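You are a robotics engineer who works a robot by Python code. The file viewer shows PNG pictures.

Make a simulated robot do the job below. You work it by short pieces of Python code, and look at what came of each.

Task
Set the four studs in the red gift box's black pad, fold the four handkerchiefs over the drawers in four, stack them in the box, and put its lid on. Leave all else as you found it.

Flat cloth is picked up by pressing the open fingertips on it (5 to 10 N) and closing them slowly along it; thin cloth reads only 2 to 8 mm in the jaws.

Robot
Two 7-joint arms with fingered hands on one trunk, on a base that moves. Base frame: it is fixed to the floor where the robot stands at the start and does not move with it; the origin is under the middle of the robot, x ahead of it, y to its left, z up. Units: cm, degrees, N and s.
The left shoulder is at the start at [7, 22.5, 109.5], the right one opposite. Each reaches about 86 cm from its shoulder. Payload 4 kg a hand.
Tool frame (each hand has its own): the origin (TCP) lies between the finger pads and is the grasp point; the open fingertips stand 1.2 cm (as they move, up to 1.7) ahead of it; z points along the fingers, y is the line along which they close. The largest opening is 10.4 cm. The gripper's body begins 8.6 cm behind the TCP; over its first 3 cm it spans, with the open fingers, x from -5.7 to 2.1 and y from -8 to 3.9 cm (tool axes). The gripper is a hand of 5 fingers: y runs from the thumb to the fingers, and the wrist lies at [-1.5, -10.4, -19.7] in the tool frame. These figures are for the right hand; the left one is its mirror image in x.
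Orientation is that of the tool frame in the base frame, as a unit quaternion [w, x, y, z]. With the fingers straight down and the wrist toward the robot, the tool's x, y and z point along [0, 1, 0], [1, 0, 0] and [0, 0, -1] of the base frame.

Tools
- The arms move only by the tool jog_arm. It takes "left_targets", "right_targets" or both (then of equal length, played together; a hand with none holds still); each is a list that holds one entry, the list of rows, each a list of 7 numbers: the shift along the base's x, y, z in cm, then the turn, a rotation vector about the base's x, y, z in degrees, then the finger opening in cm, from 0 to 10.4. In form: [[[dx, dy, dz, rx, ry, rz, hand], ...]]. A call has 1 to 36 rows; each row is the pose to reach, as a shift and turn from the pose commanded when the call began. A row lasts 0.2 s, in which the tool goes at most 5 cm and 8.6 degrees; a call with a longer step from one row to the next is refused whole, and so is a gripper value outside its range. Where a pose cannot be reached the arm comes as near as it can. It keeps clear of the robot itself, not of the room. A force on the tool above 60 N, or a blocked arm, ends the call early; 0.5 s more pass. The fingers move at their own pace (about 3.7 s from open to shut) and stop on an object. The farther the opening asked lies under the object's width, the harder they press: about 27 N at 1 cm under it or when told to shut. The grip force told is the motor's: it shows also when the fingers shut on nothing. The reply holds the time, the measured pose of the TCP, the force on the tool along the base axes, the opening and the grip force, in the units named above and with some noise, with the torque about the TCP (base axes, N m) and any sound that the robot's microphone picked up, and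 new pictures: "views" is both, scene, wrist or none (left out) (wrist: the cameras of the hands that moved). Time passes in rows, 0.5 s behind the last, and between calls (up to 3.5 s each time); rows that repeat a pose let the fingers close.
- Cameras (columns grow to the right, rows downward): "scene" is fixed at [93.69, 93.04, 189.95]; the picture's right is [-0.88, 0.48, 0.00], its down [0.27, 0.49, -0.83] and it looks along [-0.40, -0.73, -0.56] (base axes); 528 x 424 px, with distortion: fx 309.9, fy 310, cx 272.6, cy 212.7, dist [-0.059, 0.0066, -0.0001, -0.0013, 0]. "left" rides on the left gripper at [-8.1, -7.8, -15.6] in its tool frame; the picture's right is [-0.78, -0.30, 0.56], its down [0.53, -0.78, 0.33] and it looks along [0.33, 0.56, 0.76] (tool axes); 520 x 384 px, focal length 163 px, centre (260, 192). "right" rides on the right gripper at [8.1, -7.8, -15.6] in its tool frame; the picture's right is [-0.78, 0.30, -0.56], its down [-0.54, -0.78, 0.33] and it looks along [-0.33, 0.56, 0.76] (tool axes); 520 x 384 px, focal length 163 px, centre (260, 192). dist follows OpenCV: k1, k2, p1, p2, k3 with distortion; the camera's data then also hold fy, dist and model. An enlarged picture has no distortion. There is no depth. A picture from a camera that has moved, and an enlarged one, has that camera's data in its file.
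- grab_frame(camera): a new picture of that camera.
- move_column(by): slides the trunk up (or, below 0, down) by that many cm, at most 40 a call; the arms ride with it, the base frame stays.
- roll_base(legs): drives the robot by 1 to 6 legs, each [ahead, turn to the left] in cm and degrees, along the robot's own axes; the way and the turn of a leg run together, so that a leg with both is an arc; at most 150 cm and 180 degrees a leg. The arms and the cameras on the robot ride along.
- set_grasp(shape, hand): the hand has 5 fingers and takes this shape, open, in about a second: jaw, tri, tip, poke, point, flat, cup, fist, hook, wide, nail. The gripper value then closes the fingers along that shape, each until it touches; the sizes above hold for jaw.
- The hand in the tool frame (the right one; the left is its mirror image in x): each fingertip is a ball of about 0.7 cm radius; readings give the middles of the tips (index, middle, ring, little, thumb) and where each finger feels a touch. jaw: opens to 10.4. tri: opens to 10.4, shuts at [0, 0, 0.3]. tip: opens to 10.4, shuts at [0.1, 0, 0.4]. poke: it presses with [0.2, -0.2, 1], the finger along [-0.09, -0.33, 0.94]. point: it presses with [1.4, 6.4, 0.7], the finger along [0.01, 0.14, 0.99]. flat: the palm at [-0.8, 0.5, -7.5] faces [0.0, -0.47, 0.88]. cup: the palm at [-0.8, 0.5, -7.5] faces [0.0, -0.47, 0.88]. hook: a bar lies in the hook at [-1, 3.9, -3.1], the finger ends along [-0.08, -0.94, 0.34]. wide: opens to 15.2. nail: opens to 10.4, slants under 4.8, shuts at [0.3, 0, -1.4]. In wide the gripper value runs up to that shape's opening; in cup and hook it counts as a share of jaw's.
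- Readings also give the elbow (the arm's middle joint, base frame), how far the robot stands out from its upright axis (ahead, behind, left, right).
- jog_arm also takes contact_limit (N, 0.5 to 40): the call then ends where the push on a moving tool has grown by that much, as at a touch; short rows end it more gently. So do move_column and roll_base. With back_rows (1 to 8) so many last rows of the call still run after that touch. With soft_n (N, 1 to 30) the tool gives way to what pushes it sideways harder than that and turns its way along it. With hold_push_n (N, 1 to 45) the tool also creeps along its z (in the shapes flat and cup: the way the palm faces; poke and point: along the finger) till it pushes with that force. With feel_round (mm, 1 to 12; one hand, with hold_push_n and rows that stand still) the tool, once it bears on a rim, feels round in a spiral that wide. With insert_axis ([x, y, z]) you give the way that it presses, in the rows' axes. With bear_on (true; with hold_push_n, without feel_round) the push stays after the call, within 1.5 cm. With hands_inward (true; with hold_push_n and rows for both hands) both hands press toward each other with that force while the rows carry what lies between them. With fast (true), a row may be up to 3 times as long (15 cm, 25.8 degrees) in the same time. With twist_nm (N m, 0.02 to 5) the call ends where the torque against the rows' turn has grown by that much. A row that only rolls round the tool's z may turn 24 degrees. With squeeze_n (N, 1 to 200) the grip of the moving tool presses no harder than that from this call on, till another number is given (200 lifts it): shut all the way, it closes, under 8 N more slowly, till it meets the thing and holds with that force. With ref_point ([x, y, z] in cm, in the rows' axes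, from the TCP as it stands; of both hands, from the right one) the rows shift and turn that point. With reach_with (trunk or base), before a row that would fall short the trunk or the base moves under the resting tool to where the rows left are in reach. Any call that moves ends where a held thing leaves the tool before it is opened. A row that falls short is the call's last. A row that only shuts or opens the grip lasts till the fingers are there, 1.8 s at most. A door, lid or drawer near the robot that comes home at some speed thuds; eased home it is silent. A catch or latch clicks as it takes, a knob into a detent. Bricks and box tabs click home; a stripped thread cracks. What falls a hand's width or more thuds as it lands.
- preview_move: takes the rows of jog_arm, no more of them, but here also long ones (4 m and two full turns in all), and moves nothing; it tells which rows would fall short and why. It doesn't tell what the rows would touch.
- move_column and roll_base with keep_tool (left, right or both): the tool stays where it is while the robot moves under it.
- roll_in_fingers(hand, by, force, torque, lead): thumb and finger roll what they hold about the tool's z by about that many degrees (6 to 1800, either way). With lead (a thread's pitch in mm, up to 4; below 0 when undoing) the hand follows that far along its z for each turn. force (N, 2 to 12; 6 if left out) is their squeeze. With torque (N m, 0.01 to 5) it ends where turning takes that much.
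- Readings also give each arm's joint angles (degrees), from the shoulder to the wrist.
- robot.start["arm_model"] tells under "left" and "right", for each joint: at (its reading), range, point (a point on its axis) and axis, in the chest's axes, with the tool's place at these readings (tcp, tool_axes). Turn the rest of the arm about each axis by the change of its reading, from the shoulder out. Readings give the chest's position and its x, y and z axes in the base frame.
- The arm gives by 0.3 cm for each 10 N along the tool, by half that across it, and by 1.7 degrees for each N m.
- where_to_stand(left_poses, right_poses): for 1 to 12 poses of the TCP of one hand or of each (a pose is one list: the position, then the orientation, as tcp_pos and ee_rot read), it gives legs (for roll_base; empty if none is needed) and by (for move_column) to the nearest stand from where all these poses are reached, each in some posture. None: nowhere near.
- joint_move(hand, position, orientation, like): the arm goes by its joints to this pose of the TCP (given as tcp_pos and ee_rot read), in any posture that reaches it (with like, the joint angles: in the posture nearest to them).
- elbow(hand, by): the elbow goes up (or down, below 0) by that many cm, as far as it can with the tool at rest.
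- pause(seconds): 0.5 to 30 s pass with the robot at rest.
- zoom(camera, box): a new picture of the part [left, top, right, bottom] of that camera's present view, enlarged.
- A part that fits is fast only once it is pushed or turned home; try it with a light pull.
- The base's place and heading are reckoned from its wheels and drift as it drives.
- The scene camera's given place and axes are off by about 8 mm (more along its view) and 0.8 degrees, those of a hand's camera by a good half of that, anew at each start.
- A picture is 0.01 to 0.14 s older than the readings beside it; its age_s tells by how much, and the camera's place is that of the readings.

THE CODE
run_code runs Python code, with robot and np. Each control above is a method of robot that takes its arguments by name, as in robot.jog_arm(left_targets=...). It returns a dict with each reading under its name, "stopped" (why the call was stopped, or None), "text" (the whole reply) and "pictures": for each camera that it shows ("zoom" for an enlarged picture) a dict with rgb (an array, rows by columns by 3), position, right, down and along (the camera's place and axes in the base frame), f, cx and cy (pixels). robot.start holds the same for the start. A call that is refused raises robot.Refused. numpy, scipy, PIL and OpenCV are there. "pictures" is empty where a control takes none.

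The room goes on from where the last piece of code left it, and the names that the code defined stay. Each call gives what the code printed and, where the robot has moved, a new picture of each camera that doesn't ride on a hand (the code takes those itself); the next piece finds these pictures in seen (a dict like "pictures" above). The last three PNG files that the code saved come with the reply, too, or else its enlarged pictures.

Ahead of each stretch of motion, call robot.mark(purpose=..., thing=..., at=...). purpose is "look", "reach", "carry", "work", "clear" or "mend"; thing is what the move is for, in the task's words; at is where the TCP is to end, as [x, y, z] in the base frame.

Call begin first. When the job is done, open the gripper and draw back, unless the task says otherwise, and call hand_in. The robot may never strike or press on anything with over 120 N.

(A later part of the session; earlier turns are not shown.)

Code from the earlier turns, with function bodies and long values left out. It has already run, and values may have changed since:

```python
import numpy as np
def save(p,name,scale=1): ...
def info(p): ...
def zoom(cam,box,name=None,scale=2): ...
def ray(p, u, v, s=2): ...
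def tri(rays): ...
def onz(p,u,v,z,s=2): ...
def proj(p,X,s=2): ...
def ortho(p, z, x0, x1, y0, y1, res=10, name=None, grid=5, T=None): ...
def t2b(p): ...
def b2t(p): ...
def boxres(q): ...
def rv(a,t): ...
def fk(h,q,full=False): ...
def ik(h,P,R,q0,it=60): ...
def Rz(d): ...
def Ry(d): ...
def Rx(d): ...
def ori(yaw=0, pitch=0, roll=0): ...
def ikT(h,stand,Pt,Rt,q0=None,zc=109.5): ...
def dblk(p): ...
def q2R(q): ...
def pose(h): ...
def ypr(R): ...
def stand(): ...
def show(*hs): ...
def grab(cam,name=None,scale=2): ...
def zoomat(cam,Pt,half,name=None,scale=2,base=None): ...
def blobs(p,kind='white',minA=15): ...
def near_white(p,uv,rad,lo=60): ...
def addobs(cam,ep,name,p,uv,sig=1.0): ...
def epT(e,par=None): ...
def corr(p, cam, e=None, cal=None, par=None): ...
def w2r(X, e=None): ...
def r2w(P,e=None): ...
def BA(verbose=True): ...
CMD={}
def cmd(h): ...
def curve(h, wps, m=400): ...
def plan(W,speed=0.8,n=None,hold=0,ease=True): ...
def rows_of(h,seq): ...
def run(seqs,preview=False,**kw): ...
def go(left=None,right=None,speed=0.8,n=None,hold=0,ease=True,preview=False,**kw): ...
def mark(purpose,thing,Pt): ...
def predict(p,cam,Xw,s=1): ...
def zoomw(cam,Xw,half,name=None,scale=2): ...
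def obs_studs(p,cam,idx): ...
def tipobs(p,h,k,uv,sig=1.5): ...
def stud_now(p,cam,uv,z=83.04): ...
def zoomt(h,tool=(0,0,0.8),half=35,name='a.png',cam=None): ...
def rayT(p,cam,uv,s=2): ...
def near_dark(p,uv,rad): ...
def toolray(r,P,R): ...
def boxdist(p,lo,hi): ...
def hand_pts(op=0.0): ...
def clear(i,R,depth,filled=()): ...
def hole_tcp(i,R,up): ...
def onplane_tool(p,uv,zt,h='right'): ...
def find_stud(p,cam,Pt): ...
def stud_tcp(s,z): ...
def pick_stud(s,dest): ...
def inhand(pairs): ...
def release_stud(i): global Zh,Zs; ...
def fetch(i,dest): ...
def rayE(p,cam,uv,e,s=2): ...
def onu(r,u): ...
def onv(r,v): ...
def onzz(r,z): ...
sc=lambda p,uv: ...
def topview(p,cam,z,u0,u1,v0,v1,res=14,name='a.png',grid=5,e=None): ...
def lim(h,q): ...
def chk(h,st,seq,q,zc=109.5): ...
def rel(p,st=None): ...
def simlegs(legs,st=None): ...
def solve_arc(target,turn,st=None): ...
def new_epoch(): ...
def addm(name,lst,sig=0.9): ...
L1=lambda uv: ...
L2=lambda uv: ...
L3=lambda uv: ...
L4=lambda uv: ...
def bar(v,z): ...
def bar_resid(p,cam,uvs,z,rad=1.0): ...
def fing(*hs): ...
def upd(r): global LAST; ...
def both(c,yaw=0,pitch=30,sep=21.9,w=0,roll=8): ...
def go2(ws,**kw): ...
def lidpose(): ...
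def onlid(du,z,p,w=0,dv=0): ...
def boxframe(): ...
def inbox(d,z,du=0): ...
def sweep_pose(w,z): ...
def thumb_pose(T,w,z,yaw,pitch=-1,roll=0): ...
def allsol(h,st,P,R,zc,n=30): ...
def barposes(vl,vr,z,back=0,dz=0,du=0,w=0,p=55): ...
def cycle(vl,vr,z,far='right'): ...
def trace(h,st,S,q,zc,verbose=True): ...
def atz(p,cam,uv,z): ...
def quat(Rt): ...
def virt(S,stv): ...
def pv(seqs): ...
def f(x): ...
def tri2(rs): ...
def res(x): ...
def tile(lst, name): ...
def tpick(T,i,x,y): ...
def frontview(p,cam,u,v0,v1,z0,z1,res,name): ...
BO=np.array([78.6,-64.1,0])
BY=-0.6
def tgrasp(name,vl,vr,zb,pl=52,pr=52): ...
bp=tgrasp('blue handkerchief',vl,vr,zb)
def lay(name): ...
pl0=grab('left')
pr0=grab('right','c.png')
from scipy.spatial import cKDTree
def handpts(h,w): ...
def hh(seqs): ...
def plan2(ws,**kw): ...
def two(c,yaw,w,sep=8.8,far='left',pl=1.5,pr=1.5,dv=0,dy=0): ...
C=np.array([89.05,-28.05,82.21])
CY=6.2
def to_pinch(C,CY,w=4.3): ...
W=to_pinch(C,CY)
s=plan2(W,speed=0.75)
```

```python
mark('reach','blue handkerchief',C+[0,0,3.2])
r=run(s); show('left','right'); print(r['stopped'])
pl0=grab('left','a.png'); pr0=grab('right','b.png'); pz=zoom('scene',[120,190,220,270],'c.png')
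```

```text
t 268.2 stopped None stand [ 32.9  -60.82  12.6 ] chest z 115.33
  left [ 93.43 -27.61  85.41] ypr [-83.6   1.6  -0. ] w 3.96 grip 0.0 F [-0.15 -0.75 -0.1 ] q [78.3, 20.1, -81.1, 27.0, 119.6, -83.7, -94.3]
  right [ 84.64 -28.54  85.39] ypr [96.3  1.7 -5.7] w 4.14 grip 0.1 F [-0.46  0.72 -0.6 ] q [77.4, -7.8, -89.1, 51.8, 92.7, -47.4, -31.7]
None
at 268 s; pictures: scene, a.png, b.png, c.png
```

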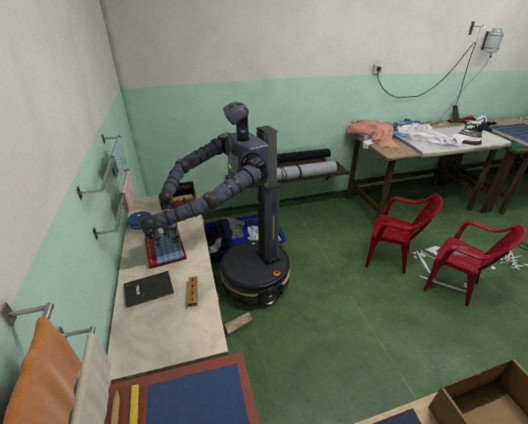

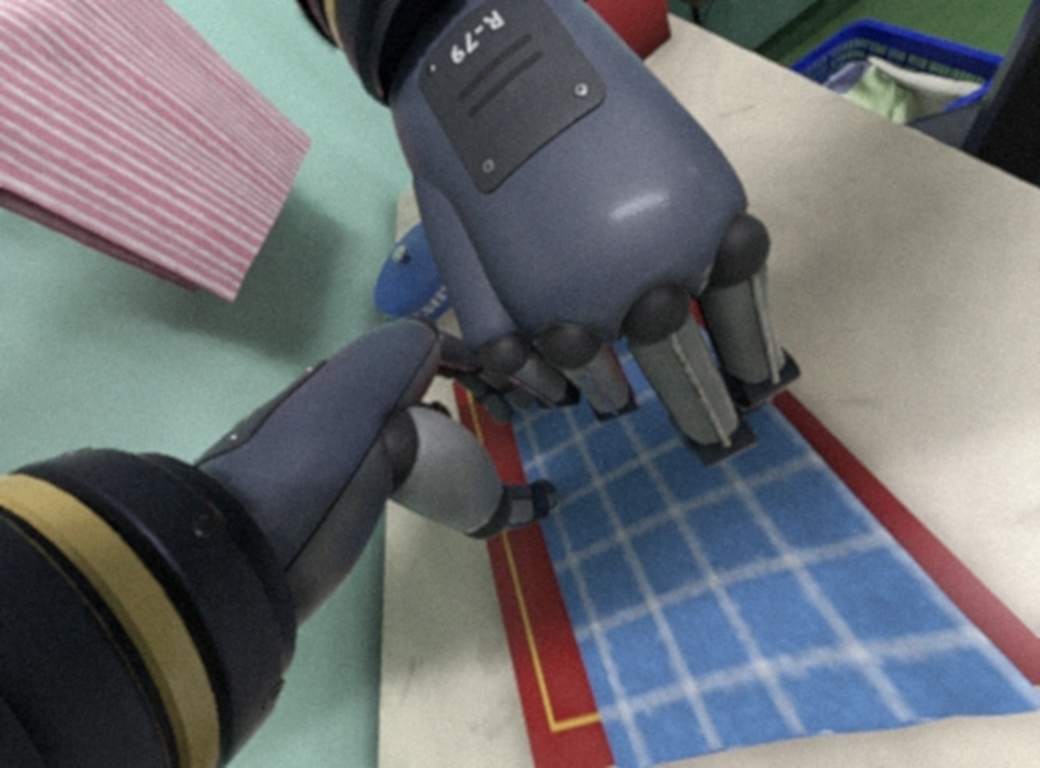

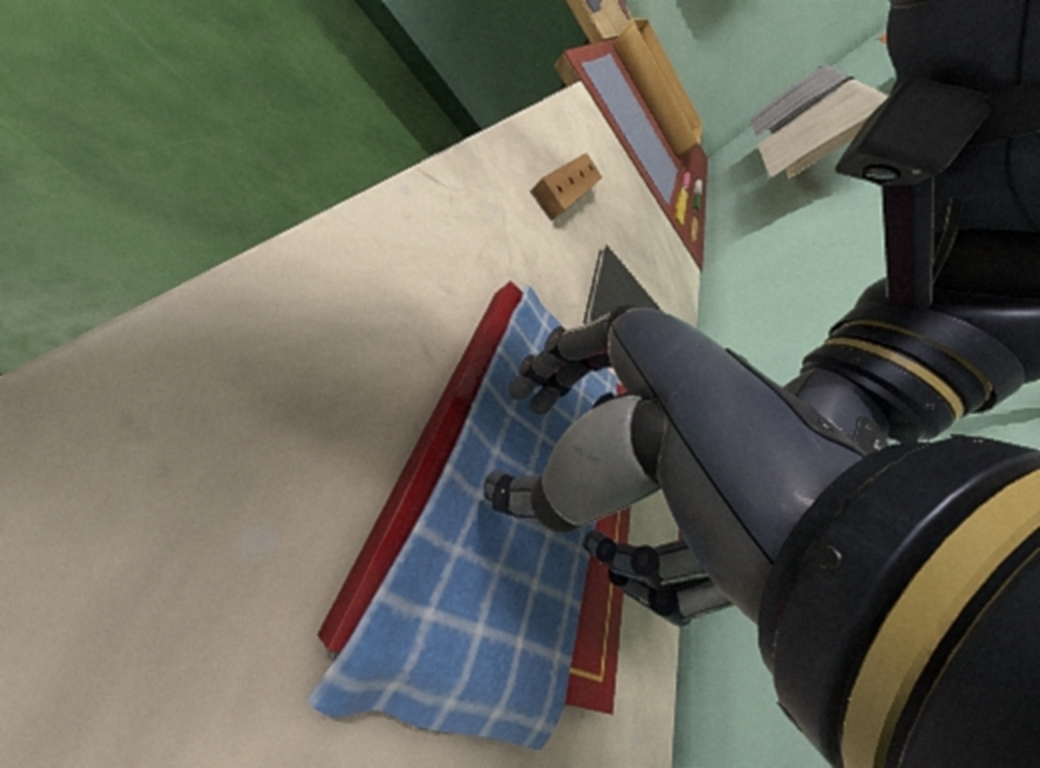

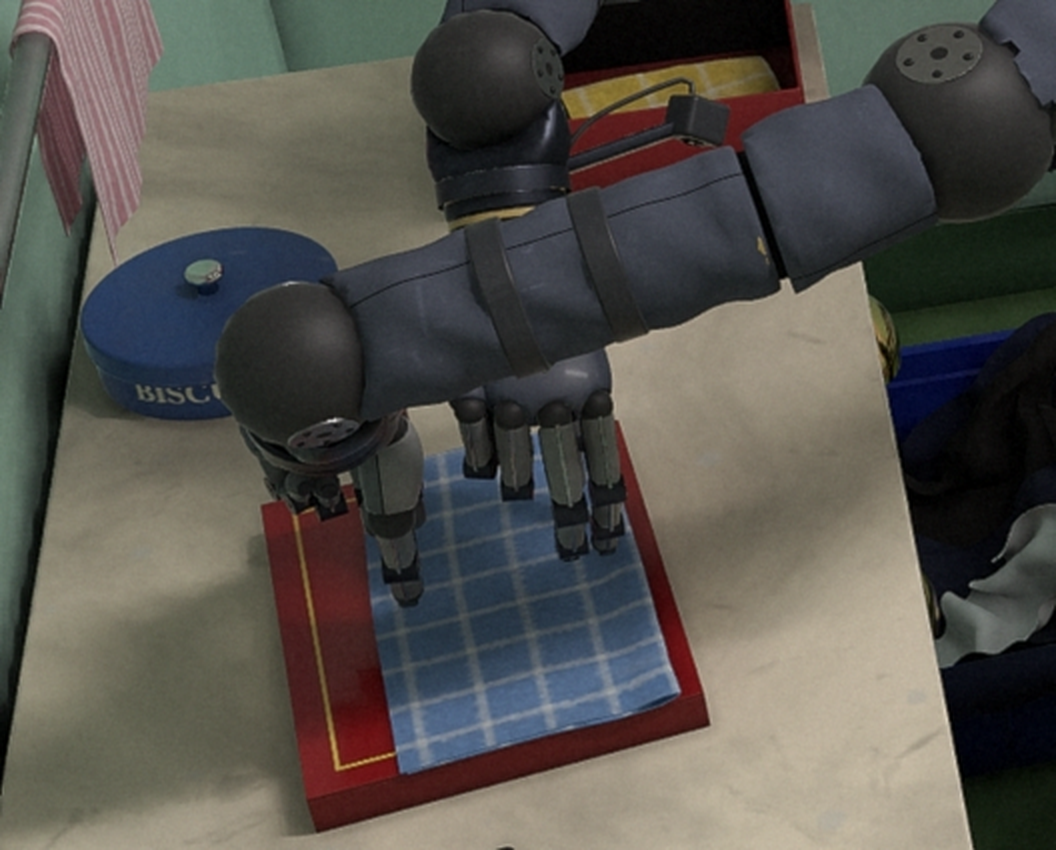

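```python
def pinch2(name,C,CY,w=4.3,sep=8.4):
    mark('reach',name,C+[0,0,1.4])
    r=go2([two(C+[0,0,1.8],CY,w,sep)],n=4); show('left','right')
    r=go2([((None,None,None),(None,None,None))],n=4,hold_push_n=7); show('left','right')
    mark('work',name,C+[0,0,1.4])
    r=go2([((None,None,0),(None,None,0))],n=14,ease=False,hold_push_n=7,squeeze_n=15); show('left','right'); print(r['stopped'])
C=np.array([88.85,-28.07,82.21])
pinch2('blue handkerchief',C,CY)
a=zoomt('right',(0,0,0.8),70,'a.png'); b=zoomt('left',(0,0,0.8),70,'b.png'); pz=zoom('scene',[135,215,200,267],'c.png')
```

```text
t 269.4 stopped None stand [ 32.9  -60.82  12.6 ] chest z 115.33
  left [ 93.03 -27.62  84.05] ypr [-83.6   1.6  -0. ] w 3.96 grip 0.1 F [-2.    0.29 -0.3 ] q [76.9, 20.9, -80.8, 28.6, 119.2, -82.4, -94.3]
  right [ 84.62 -28.57  83.99] ypr [96.3  1.6 -5.8] w 4.14 grip 0.0 F [-0.91  0.42  0.2 ] q [76.0, -8.1, -89.3, 51.0, 92.0, -46.5, -32.5]
t 270.5 stopped None stand [ 32.89 -60.83  12.6 ] chest z 115.33
  left [ 93.02 -27.7   83.56] ypr [-83.5   1.4   0.2] w 4.25 grip 0.0 F [-2.44  0.91  4.8 ] q [76.4, 20.3, -80.6, 27.5, 118.8, -82.1, -95.0]
  right [ 84.66 -28.57  83.64] ypr [96.2  1.4 -5.8] w 4.18 grip 0.1 F [-1.55  0.08  6.2 ] q [75.5, -8.6, -89.2, 49.8, 92.0, -46.5, -33.3]
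t 276.6 stopped None stand [ 32.9  -60.82  12.6 ] chest z 115.33
  left [ 93.   -27.74  83.4 ] ypr [-83.6   1.8   0.2] w 0.89 grip 14.7 F [-1.59 -0.24  7.5 ] q [76.2, 19.9, -80.1, 26.6, 118.8, -82.5, -95.7]
  right [ 84.67 -28.44  83.5 ] ypr [96.1  1.9 -6.2] w 0.7 grip 14.7 F [0.35 3.14 8.  ] q [75.1, -8.6, -89.0, 49.9, 91.4, -45.9, -33.2]
None
at 277 s; pictures: scene, a.png, b.png, c.png
```

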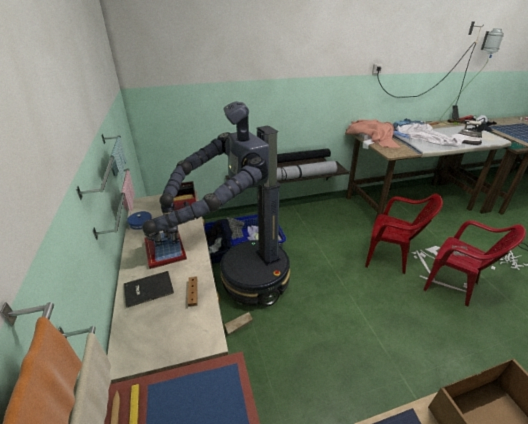

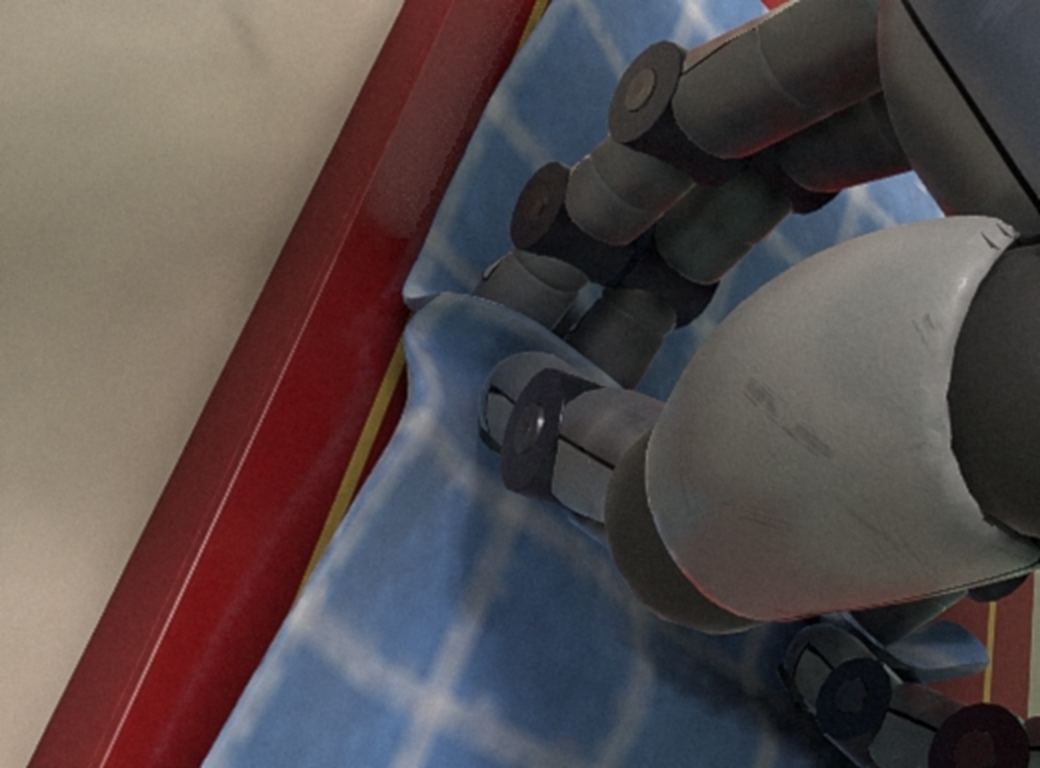

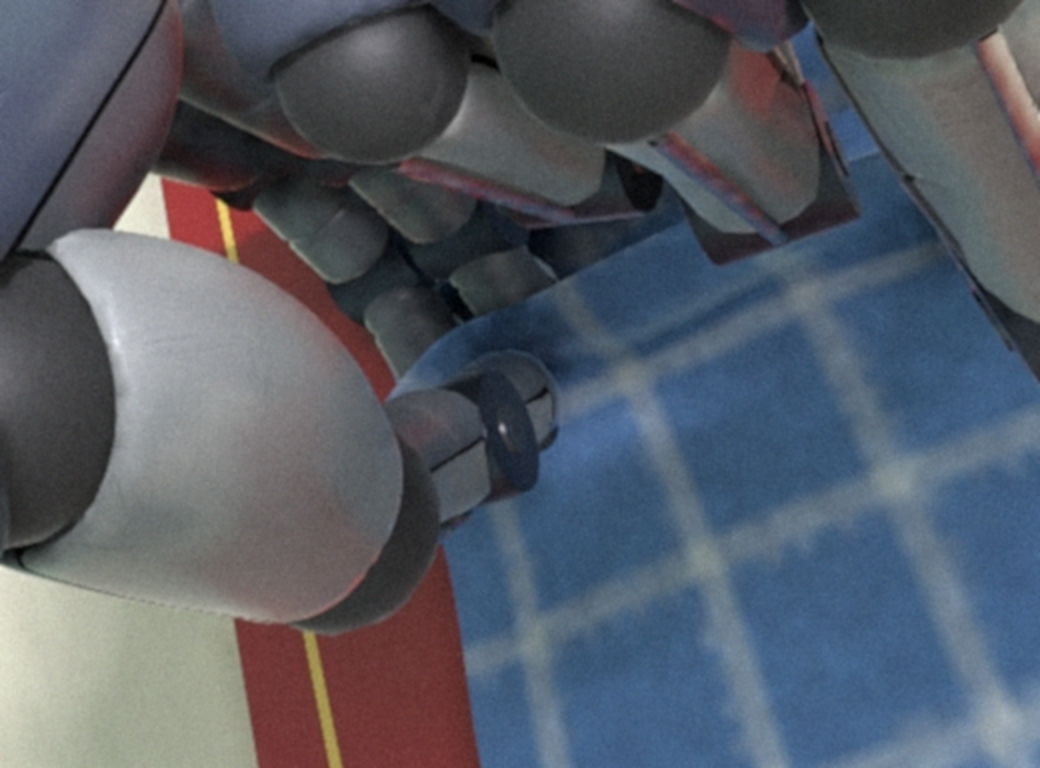

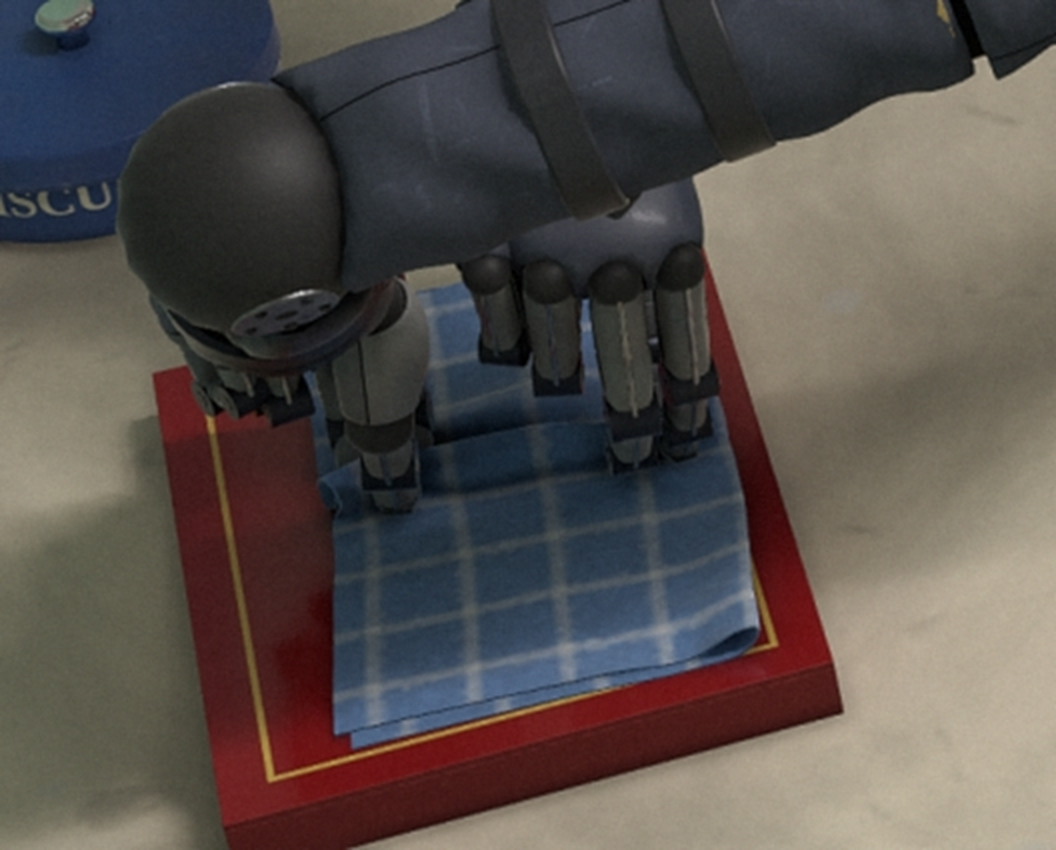

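```python
CMD.clear()
SP=8.35
def bx(d,z,t=0,w=0,du=-0.8): return two(inbox(d,z,du),BY,w,SP,pl=1.5-t,pr=1.5+t)
def carry_wps(C,CY): return [two(C+[0,0,4],CY,0,SP),two(C+[-0.5,-0.5,11],CY,0,SP),two(C+[-3,-7,14],CY-1,0,SP),two([79.5,-52,95.7],1,0,SP),bx(-3,95.5)]
W=carry_wps(C,CY); W2=[bx(3,92.3,3),bx(7.2,88.9,6),bx(10.5,86.4,8),bx(13.6,85,8)]
s=plan2(W+W2,speed=0.9); print(hh(s).min(), pv(s))
mark('carry','blue handkerchief',inbox(-3,95.5,-0.8))
r=go2(W[:1],n=4,ease=False); r=go2(W[1:],speed=0.5); show('left','right'); print(r['stopped'])
pl0=grab('left','a.png'); pr0=grab('right','b.png'); pz=zoom('scene',[145,160,215,216],'c.png')
```

```text
1.1 every row is in reach
t 282.3 stopped None stand [ 32.9  -60.82  12.6 ] chest z 115.48
  left [ 81.99 -61.15  95.  ] ypr [-90.8   1.2  -0.3] w 0.63 grip 15.1 F [-0.68  1.29  0.1 ] q [85.2, 13.1, -85.1, 83.8, 107.6, -61.9, -38.0]
  right [ 73.78 -61.19  95.01] ypr [89.8  1.3 -6. ] w 0.0 grip 6.6 F [-0.6   0.89  0.4 ] q [87.0, 56.4, -88.7, 131.7, 83.6, -51.7, -2.5]
None
at 283 s; pictures: scene, a.png, b.png, c.png
```

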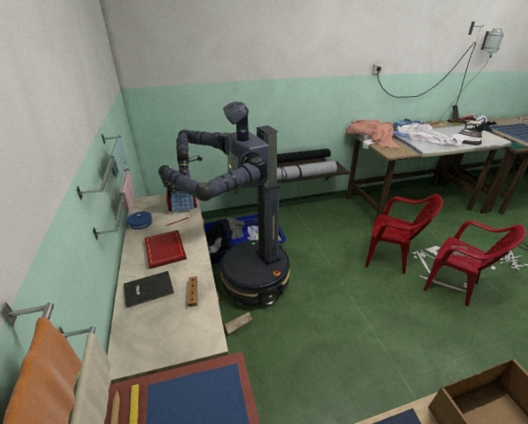

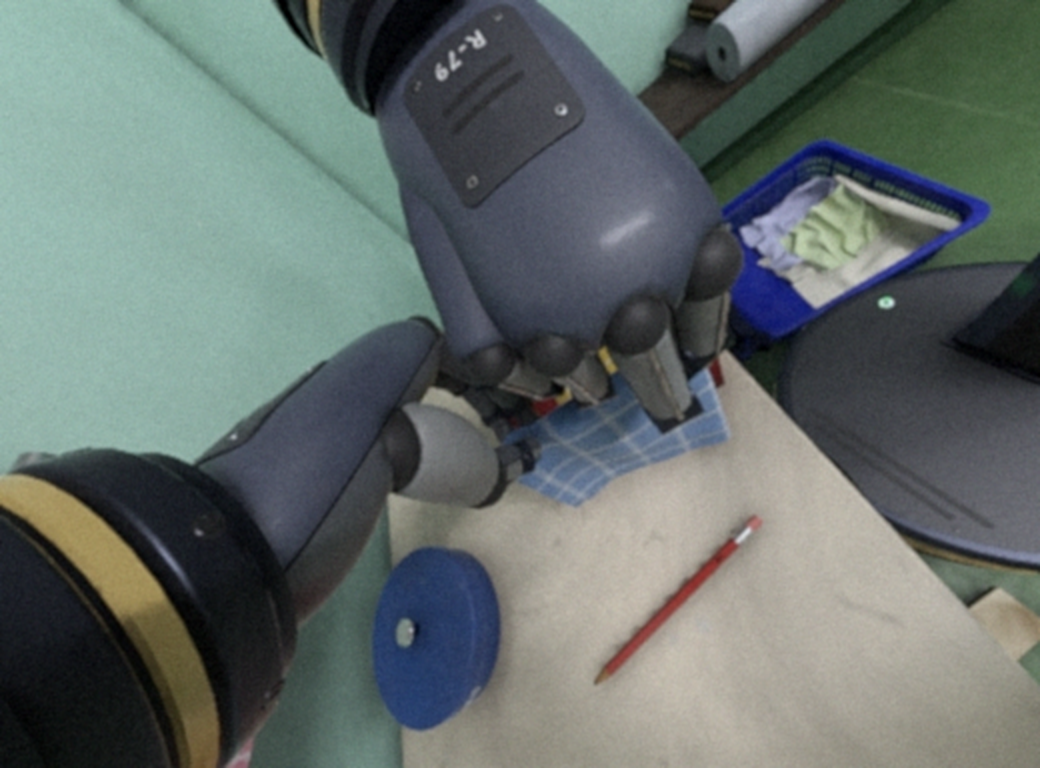

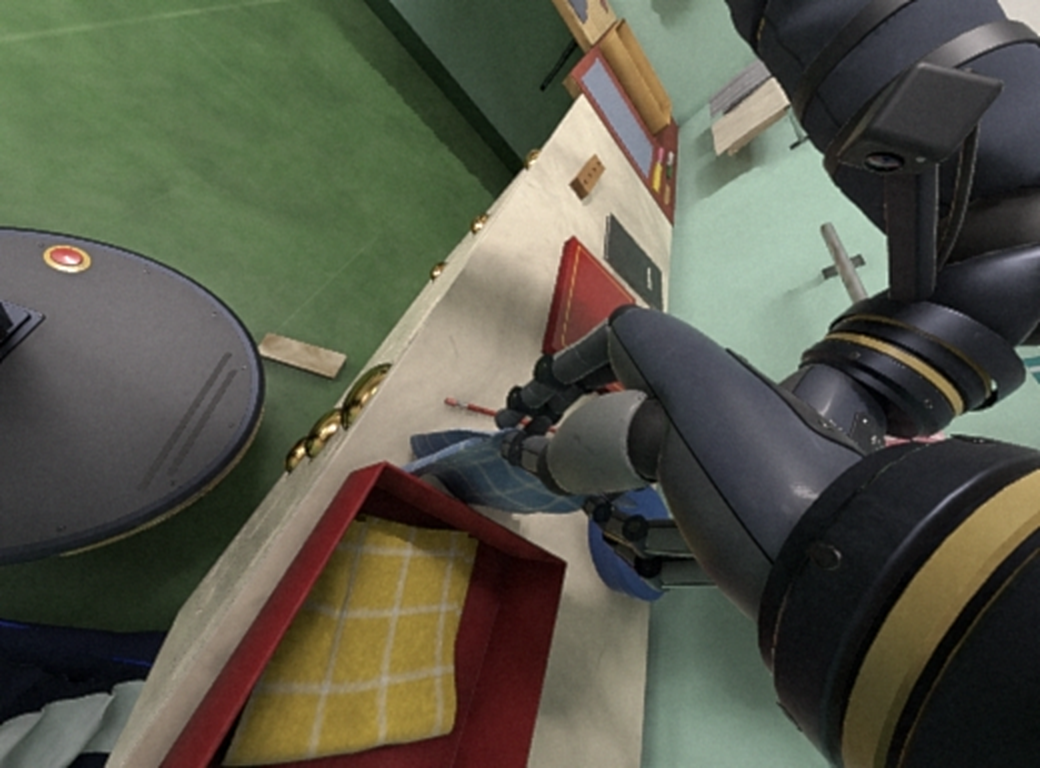

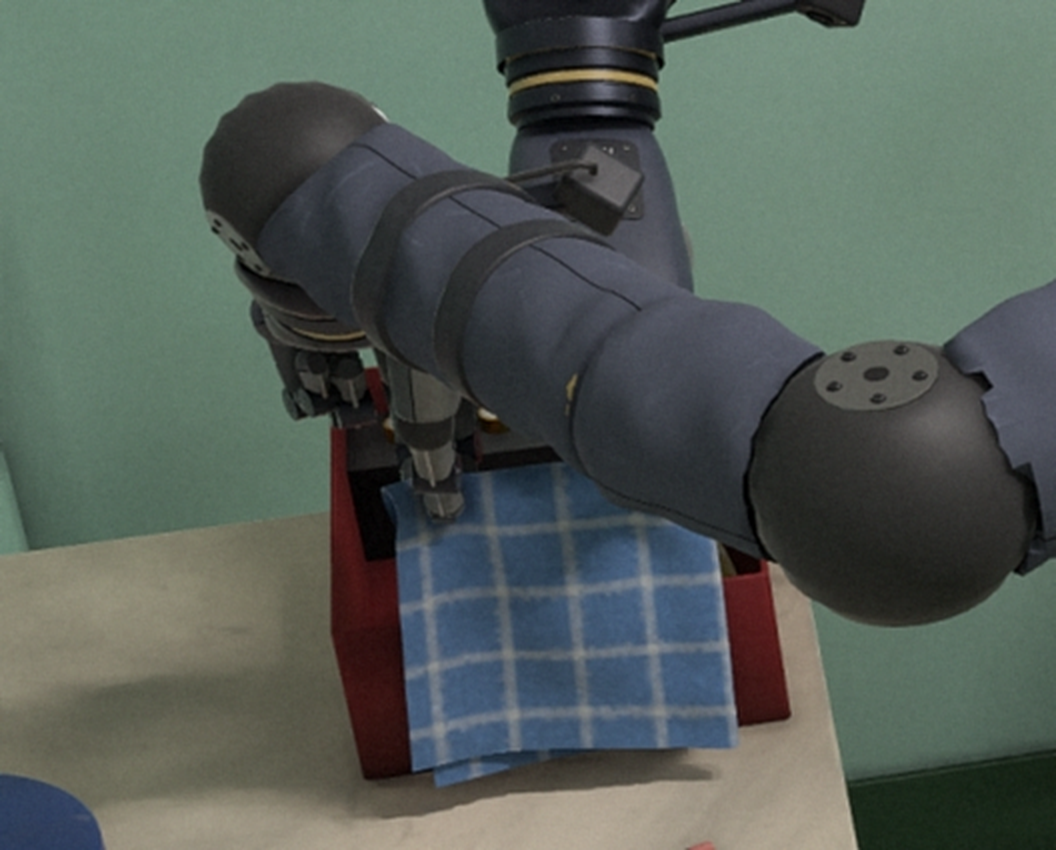

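```python
a=zoomt('right',(0,0,3),75,'a.png'); b=zoomt('right',(0,0,4),75,'b.png',cam='left')
print([l for l in r['text'].split('\n') if 'touch' in l or 'fingertips' in l or 'width' in l or 'finger_force' in l])
r=upd(robot.grab_frame(camera='scene')) if False else r
```

```text
['left_width: 0.63', 'left_finger_force: 15.1', 'left_fingertips: [[-0.84, 0.97, 0.32], [0.8, 0.92, 0.29], [2.44, -0.47, -6.56], [3.77, -0.59, -7.14], [-0.06, -0.42, 0.06]]', 'right_width: 0.0', 'right_finger_force: 6.6', 'right_fingertips: [[0.88, 0.59, 0.41], [-0.94, 0.68, 0.4], [-2.56, -0.37, -6.61], [-3.67, -0.47, -7.06], [0.0, -0.67, 0.32]]']
at 283 s; pictures: a.png, b.png
```

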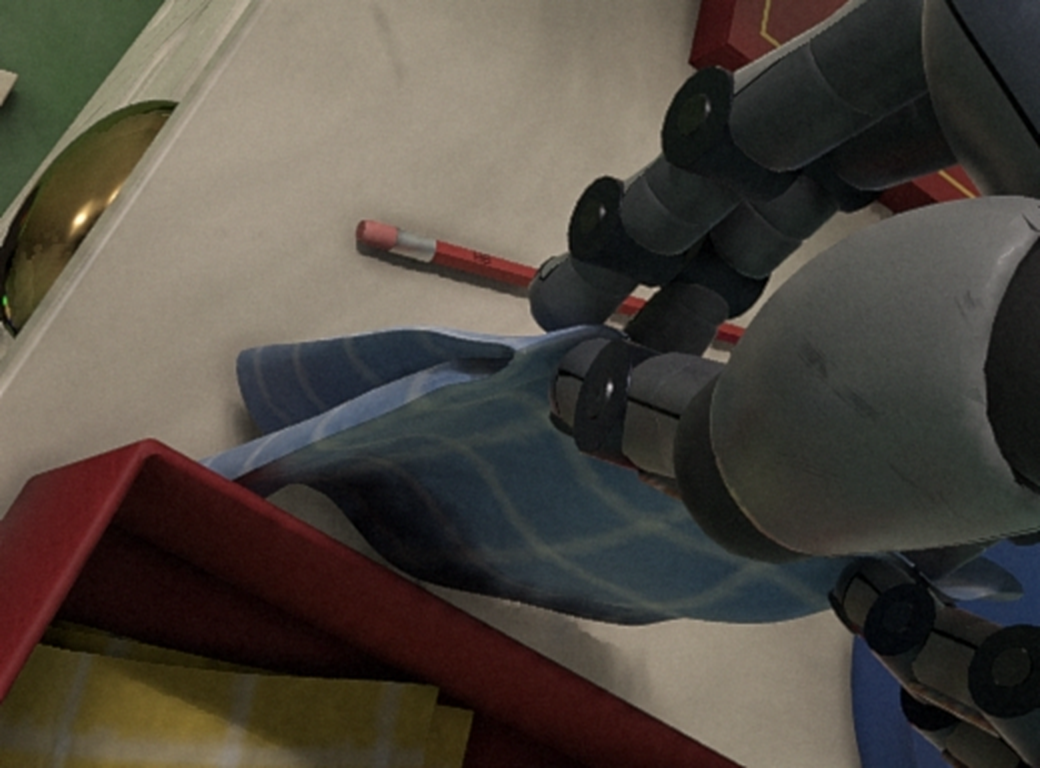

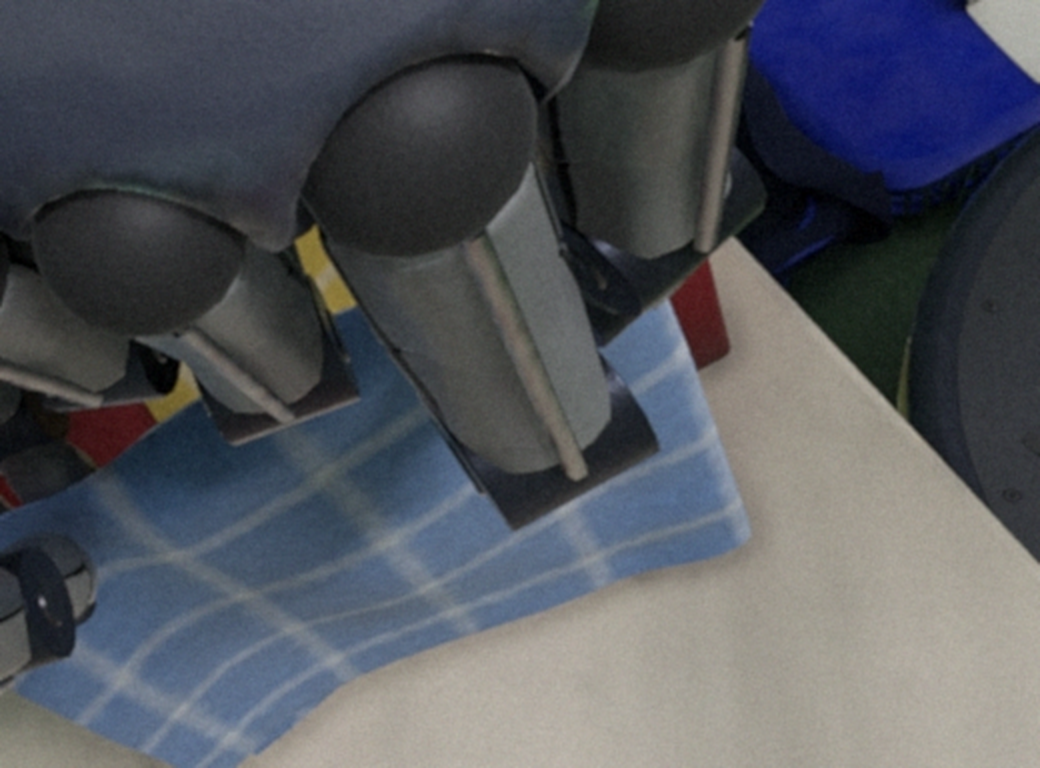

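```python
A=atz(a,'right',(150,438),87.4); Bc=atz(pr0,'right',(567,563),87.4); print(A,Bc)
assert np.linalg.norm((A+Bc)[:2]/2-BO[:2])<0.8
BO=(A+Bc)/2; BO[2]=0; print(BO,np.degrees(np.arctan2(*(Bc-A)[1::-1])))
W2=[bx(3,92.6,3),bx(7.2,89.3,6),bx(10.5,86.8,8),bx(13.5,85.3,8)]
s=plan2(W2,n=18); t=pv(s); print(t); assert t.startswith('every')
mark('carry','blue handkerchief',inbox(13.5,85.3,-0.8))
r=run(s); show('left','right'); print(r['stopped'])
pl0=zoomw('left',r2w(inbox(6,83)),110,'a.png'); pr0=zoomw('right',r2w(inbox(8,83)),110,'b.png'); pz=zoom('scene',[150,170,210,218],'c.png')
```

```text
[ 69.84 -63.89  87.4 ] [ 87.56 -64.28  87.4 ]
[ 78.7  -64.09   0.  ] -1.241891130109772
every row is in reach
t 286.6 stopped None stand [ 32.9  -60.82  12.6 ] chest z 115.26
  left [ 81.94 -77.63  84.81] ypr [-90.9  -6.5  -0. ] w 0.63 grip 14.7 F [-0.38  1.76 -0.2 ] q [78.2, -19.0, -92.6, 53.8, 97.5, -58.5, -35.4]
  right [ 73.67 -77.65  84.76] ypr [89.5  9.  -5.8] w 0.0 grip 6.2 F [-0.74  1.07  0.3 ] q [68.4, 88.6, -94.7, 126.6, 113.0, -33.7, -64.0]
None
at 287 s; pictures: scene, a.png, b.png, c.png
```

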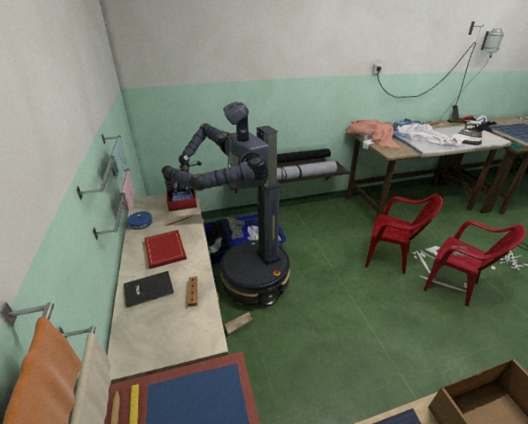

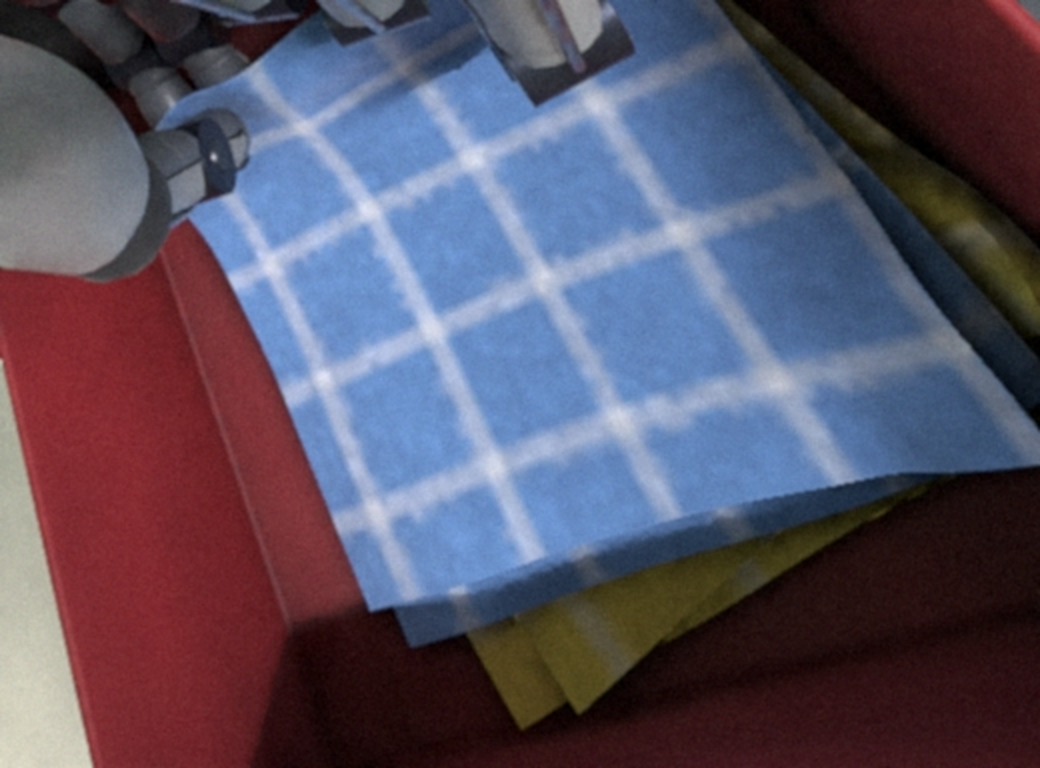

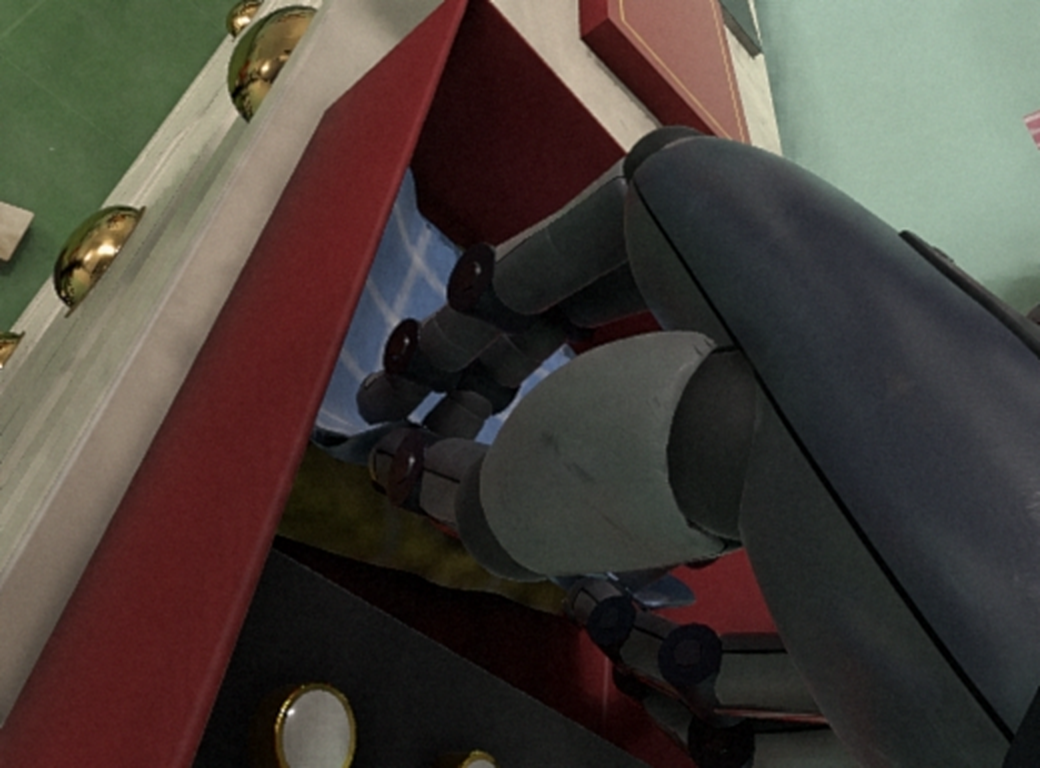

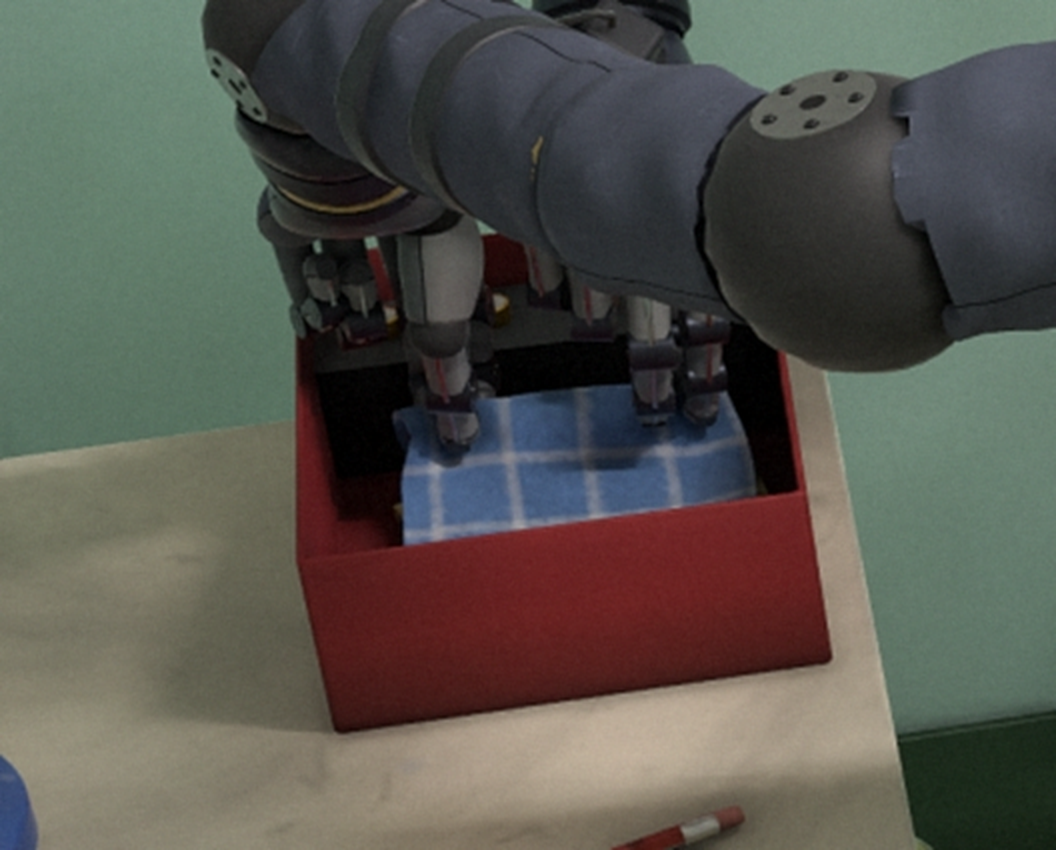

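```python
def release(name,z):
    def up(d,zz,sep,dv,dy,w): return two(inbox(d,zz,0.5),BY,w,sep,dv=dv,dy=dy,pl=4,pr=6)
    W=[bx(13.9,z+2.2,7,2.8),bx(13.2,z+6,4,3),up(9,z+12,9.6,3.5,10,3.4),up(5,z+17,7,9,45,4.2)]
    s=plan2(W,speed=0.6); t=pv(s); print(hh(s).min(),t); assert t.startswith('every')
    mark('clear',name,inbox(5,z+17))
    r=go2([((None,None,2.4),(None,None,2.4))],n=1)
    r=go2(W,speed=0.6); show('left','right'); print(r['stopped'])
release('blue handkerchief',85.3)
pl0=zoomw('left',r2w(inbox(9,82)),70,'a.png'); pr0=zoomw('right',r2w(inbox(9,82)),70,'b.png'); pz=zoom('scene',[160,178,204,213],'c.png')
```

```text
1.1 right hand would fall short: row 14, 15 (row 14: joint 4 at its end (1 is at the shoulder); short by 0.3 cm and 4.0 degrees; the last pose is in reach with the trunk moved by -5.0 cm; with reach_with the robot looks for a place from which the rows are in reach
Traceback (most recent call last):
  File "code116", line 9, in <module>
    release('blue handkerchief',85.3)
    ~~~~~~~^^^^^^^^^^^^^^^^^^^^^^^^^^
  File "code116", line 5, in release
    s=plan2(W,speed=0.6); t=pv(s); print(hh(s).min(),t); assert t.startswith('every')
                                                                ~~~~~~~~~~~~^^^^^^^^^
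AssertionError
at 287 s; pictures: scene
```

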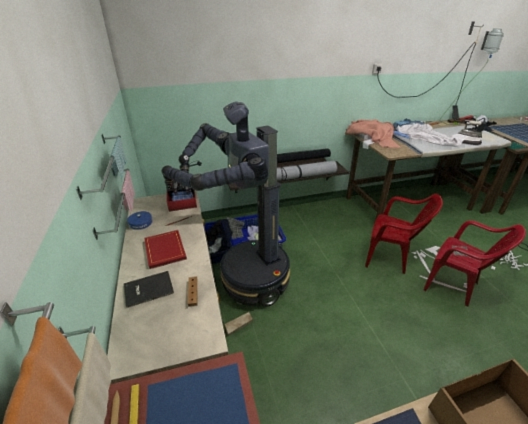

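```python
def release(name,z):
    def up(d,zz,du,sep,dv,dy,w,p=5): return two(inbox(d,zz,du),BY,w,sep,dv=dv,dy=dy,pl=p,pr=p+2)
    W=[bx(13.9,z+2.2,7,2.8),bx(13.2,z+6,4,3),up(9,z+11,3,9.6,3.5,10,3.4),up(4,z+16,8,6,9,45,4.2,10)]
    s=plan2(W,speed=0.6); t=pv(s); print(hh(s).min(),t); assert t.startswith('every')
    mark('clear',name,inbox(4,z+16,8))
    r=go2([((None,None,2.4),(None,None,2.4))],n=1)
    r=go2(W,speed=0.6); show('left','right'); print(r['stopped'])
release('blue handkerchief',85.3)
pl0=zoomw('left',r2w(inbox(9,82)),90,'a.png'); pr0=zoomw('right',r2w(inbox(9,82)),70,'b.png'); pz=zoom('scene',[160,178,204,213],'c.png')
```

```text
1.1 every row is in reach
t 291.2 stopped None stand [ 32.9  -60.82  12.6 ] chest z 115.25
  left [ 89.72 -59.16 100.86] ypr [-46.    9.8  -0.3] w 3.89 grip 0.1 F [-1.02 -0.01  0.3 ] q [95.1, 18.5, -91.0, 91.2, 80.5, -45.5, 20.3]
  right [ 83.62 -77.26 100.8 ] ypr [44.4 11.4 -5.8] w 4.07 grip 0.0 F [-1.45  1.53  0.8 ] q [83.0, 85.9, -76.3, 133.5, 73.0, -50.7, 21.2]
None
at 291 s; pictures: scene, a.png, b.png, c.png
```

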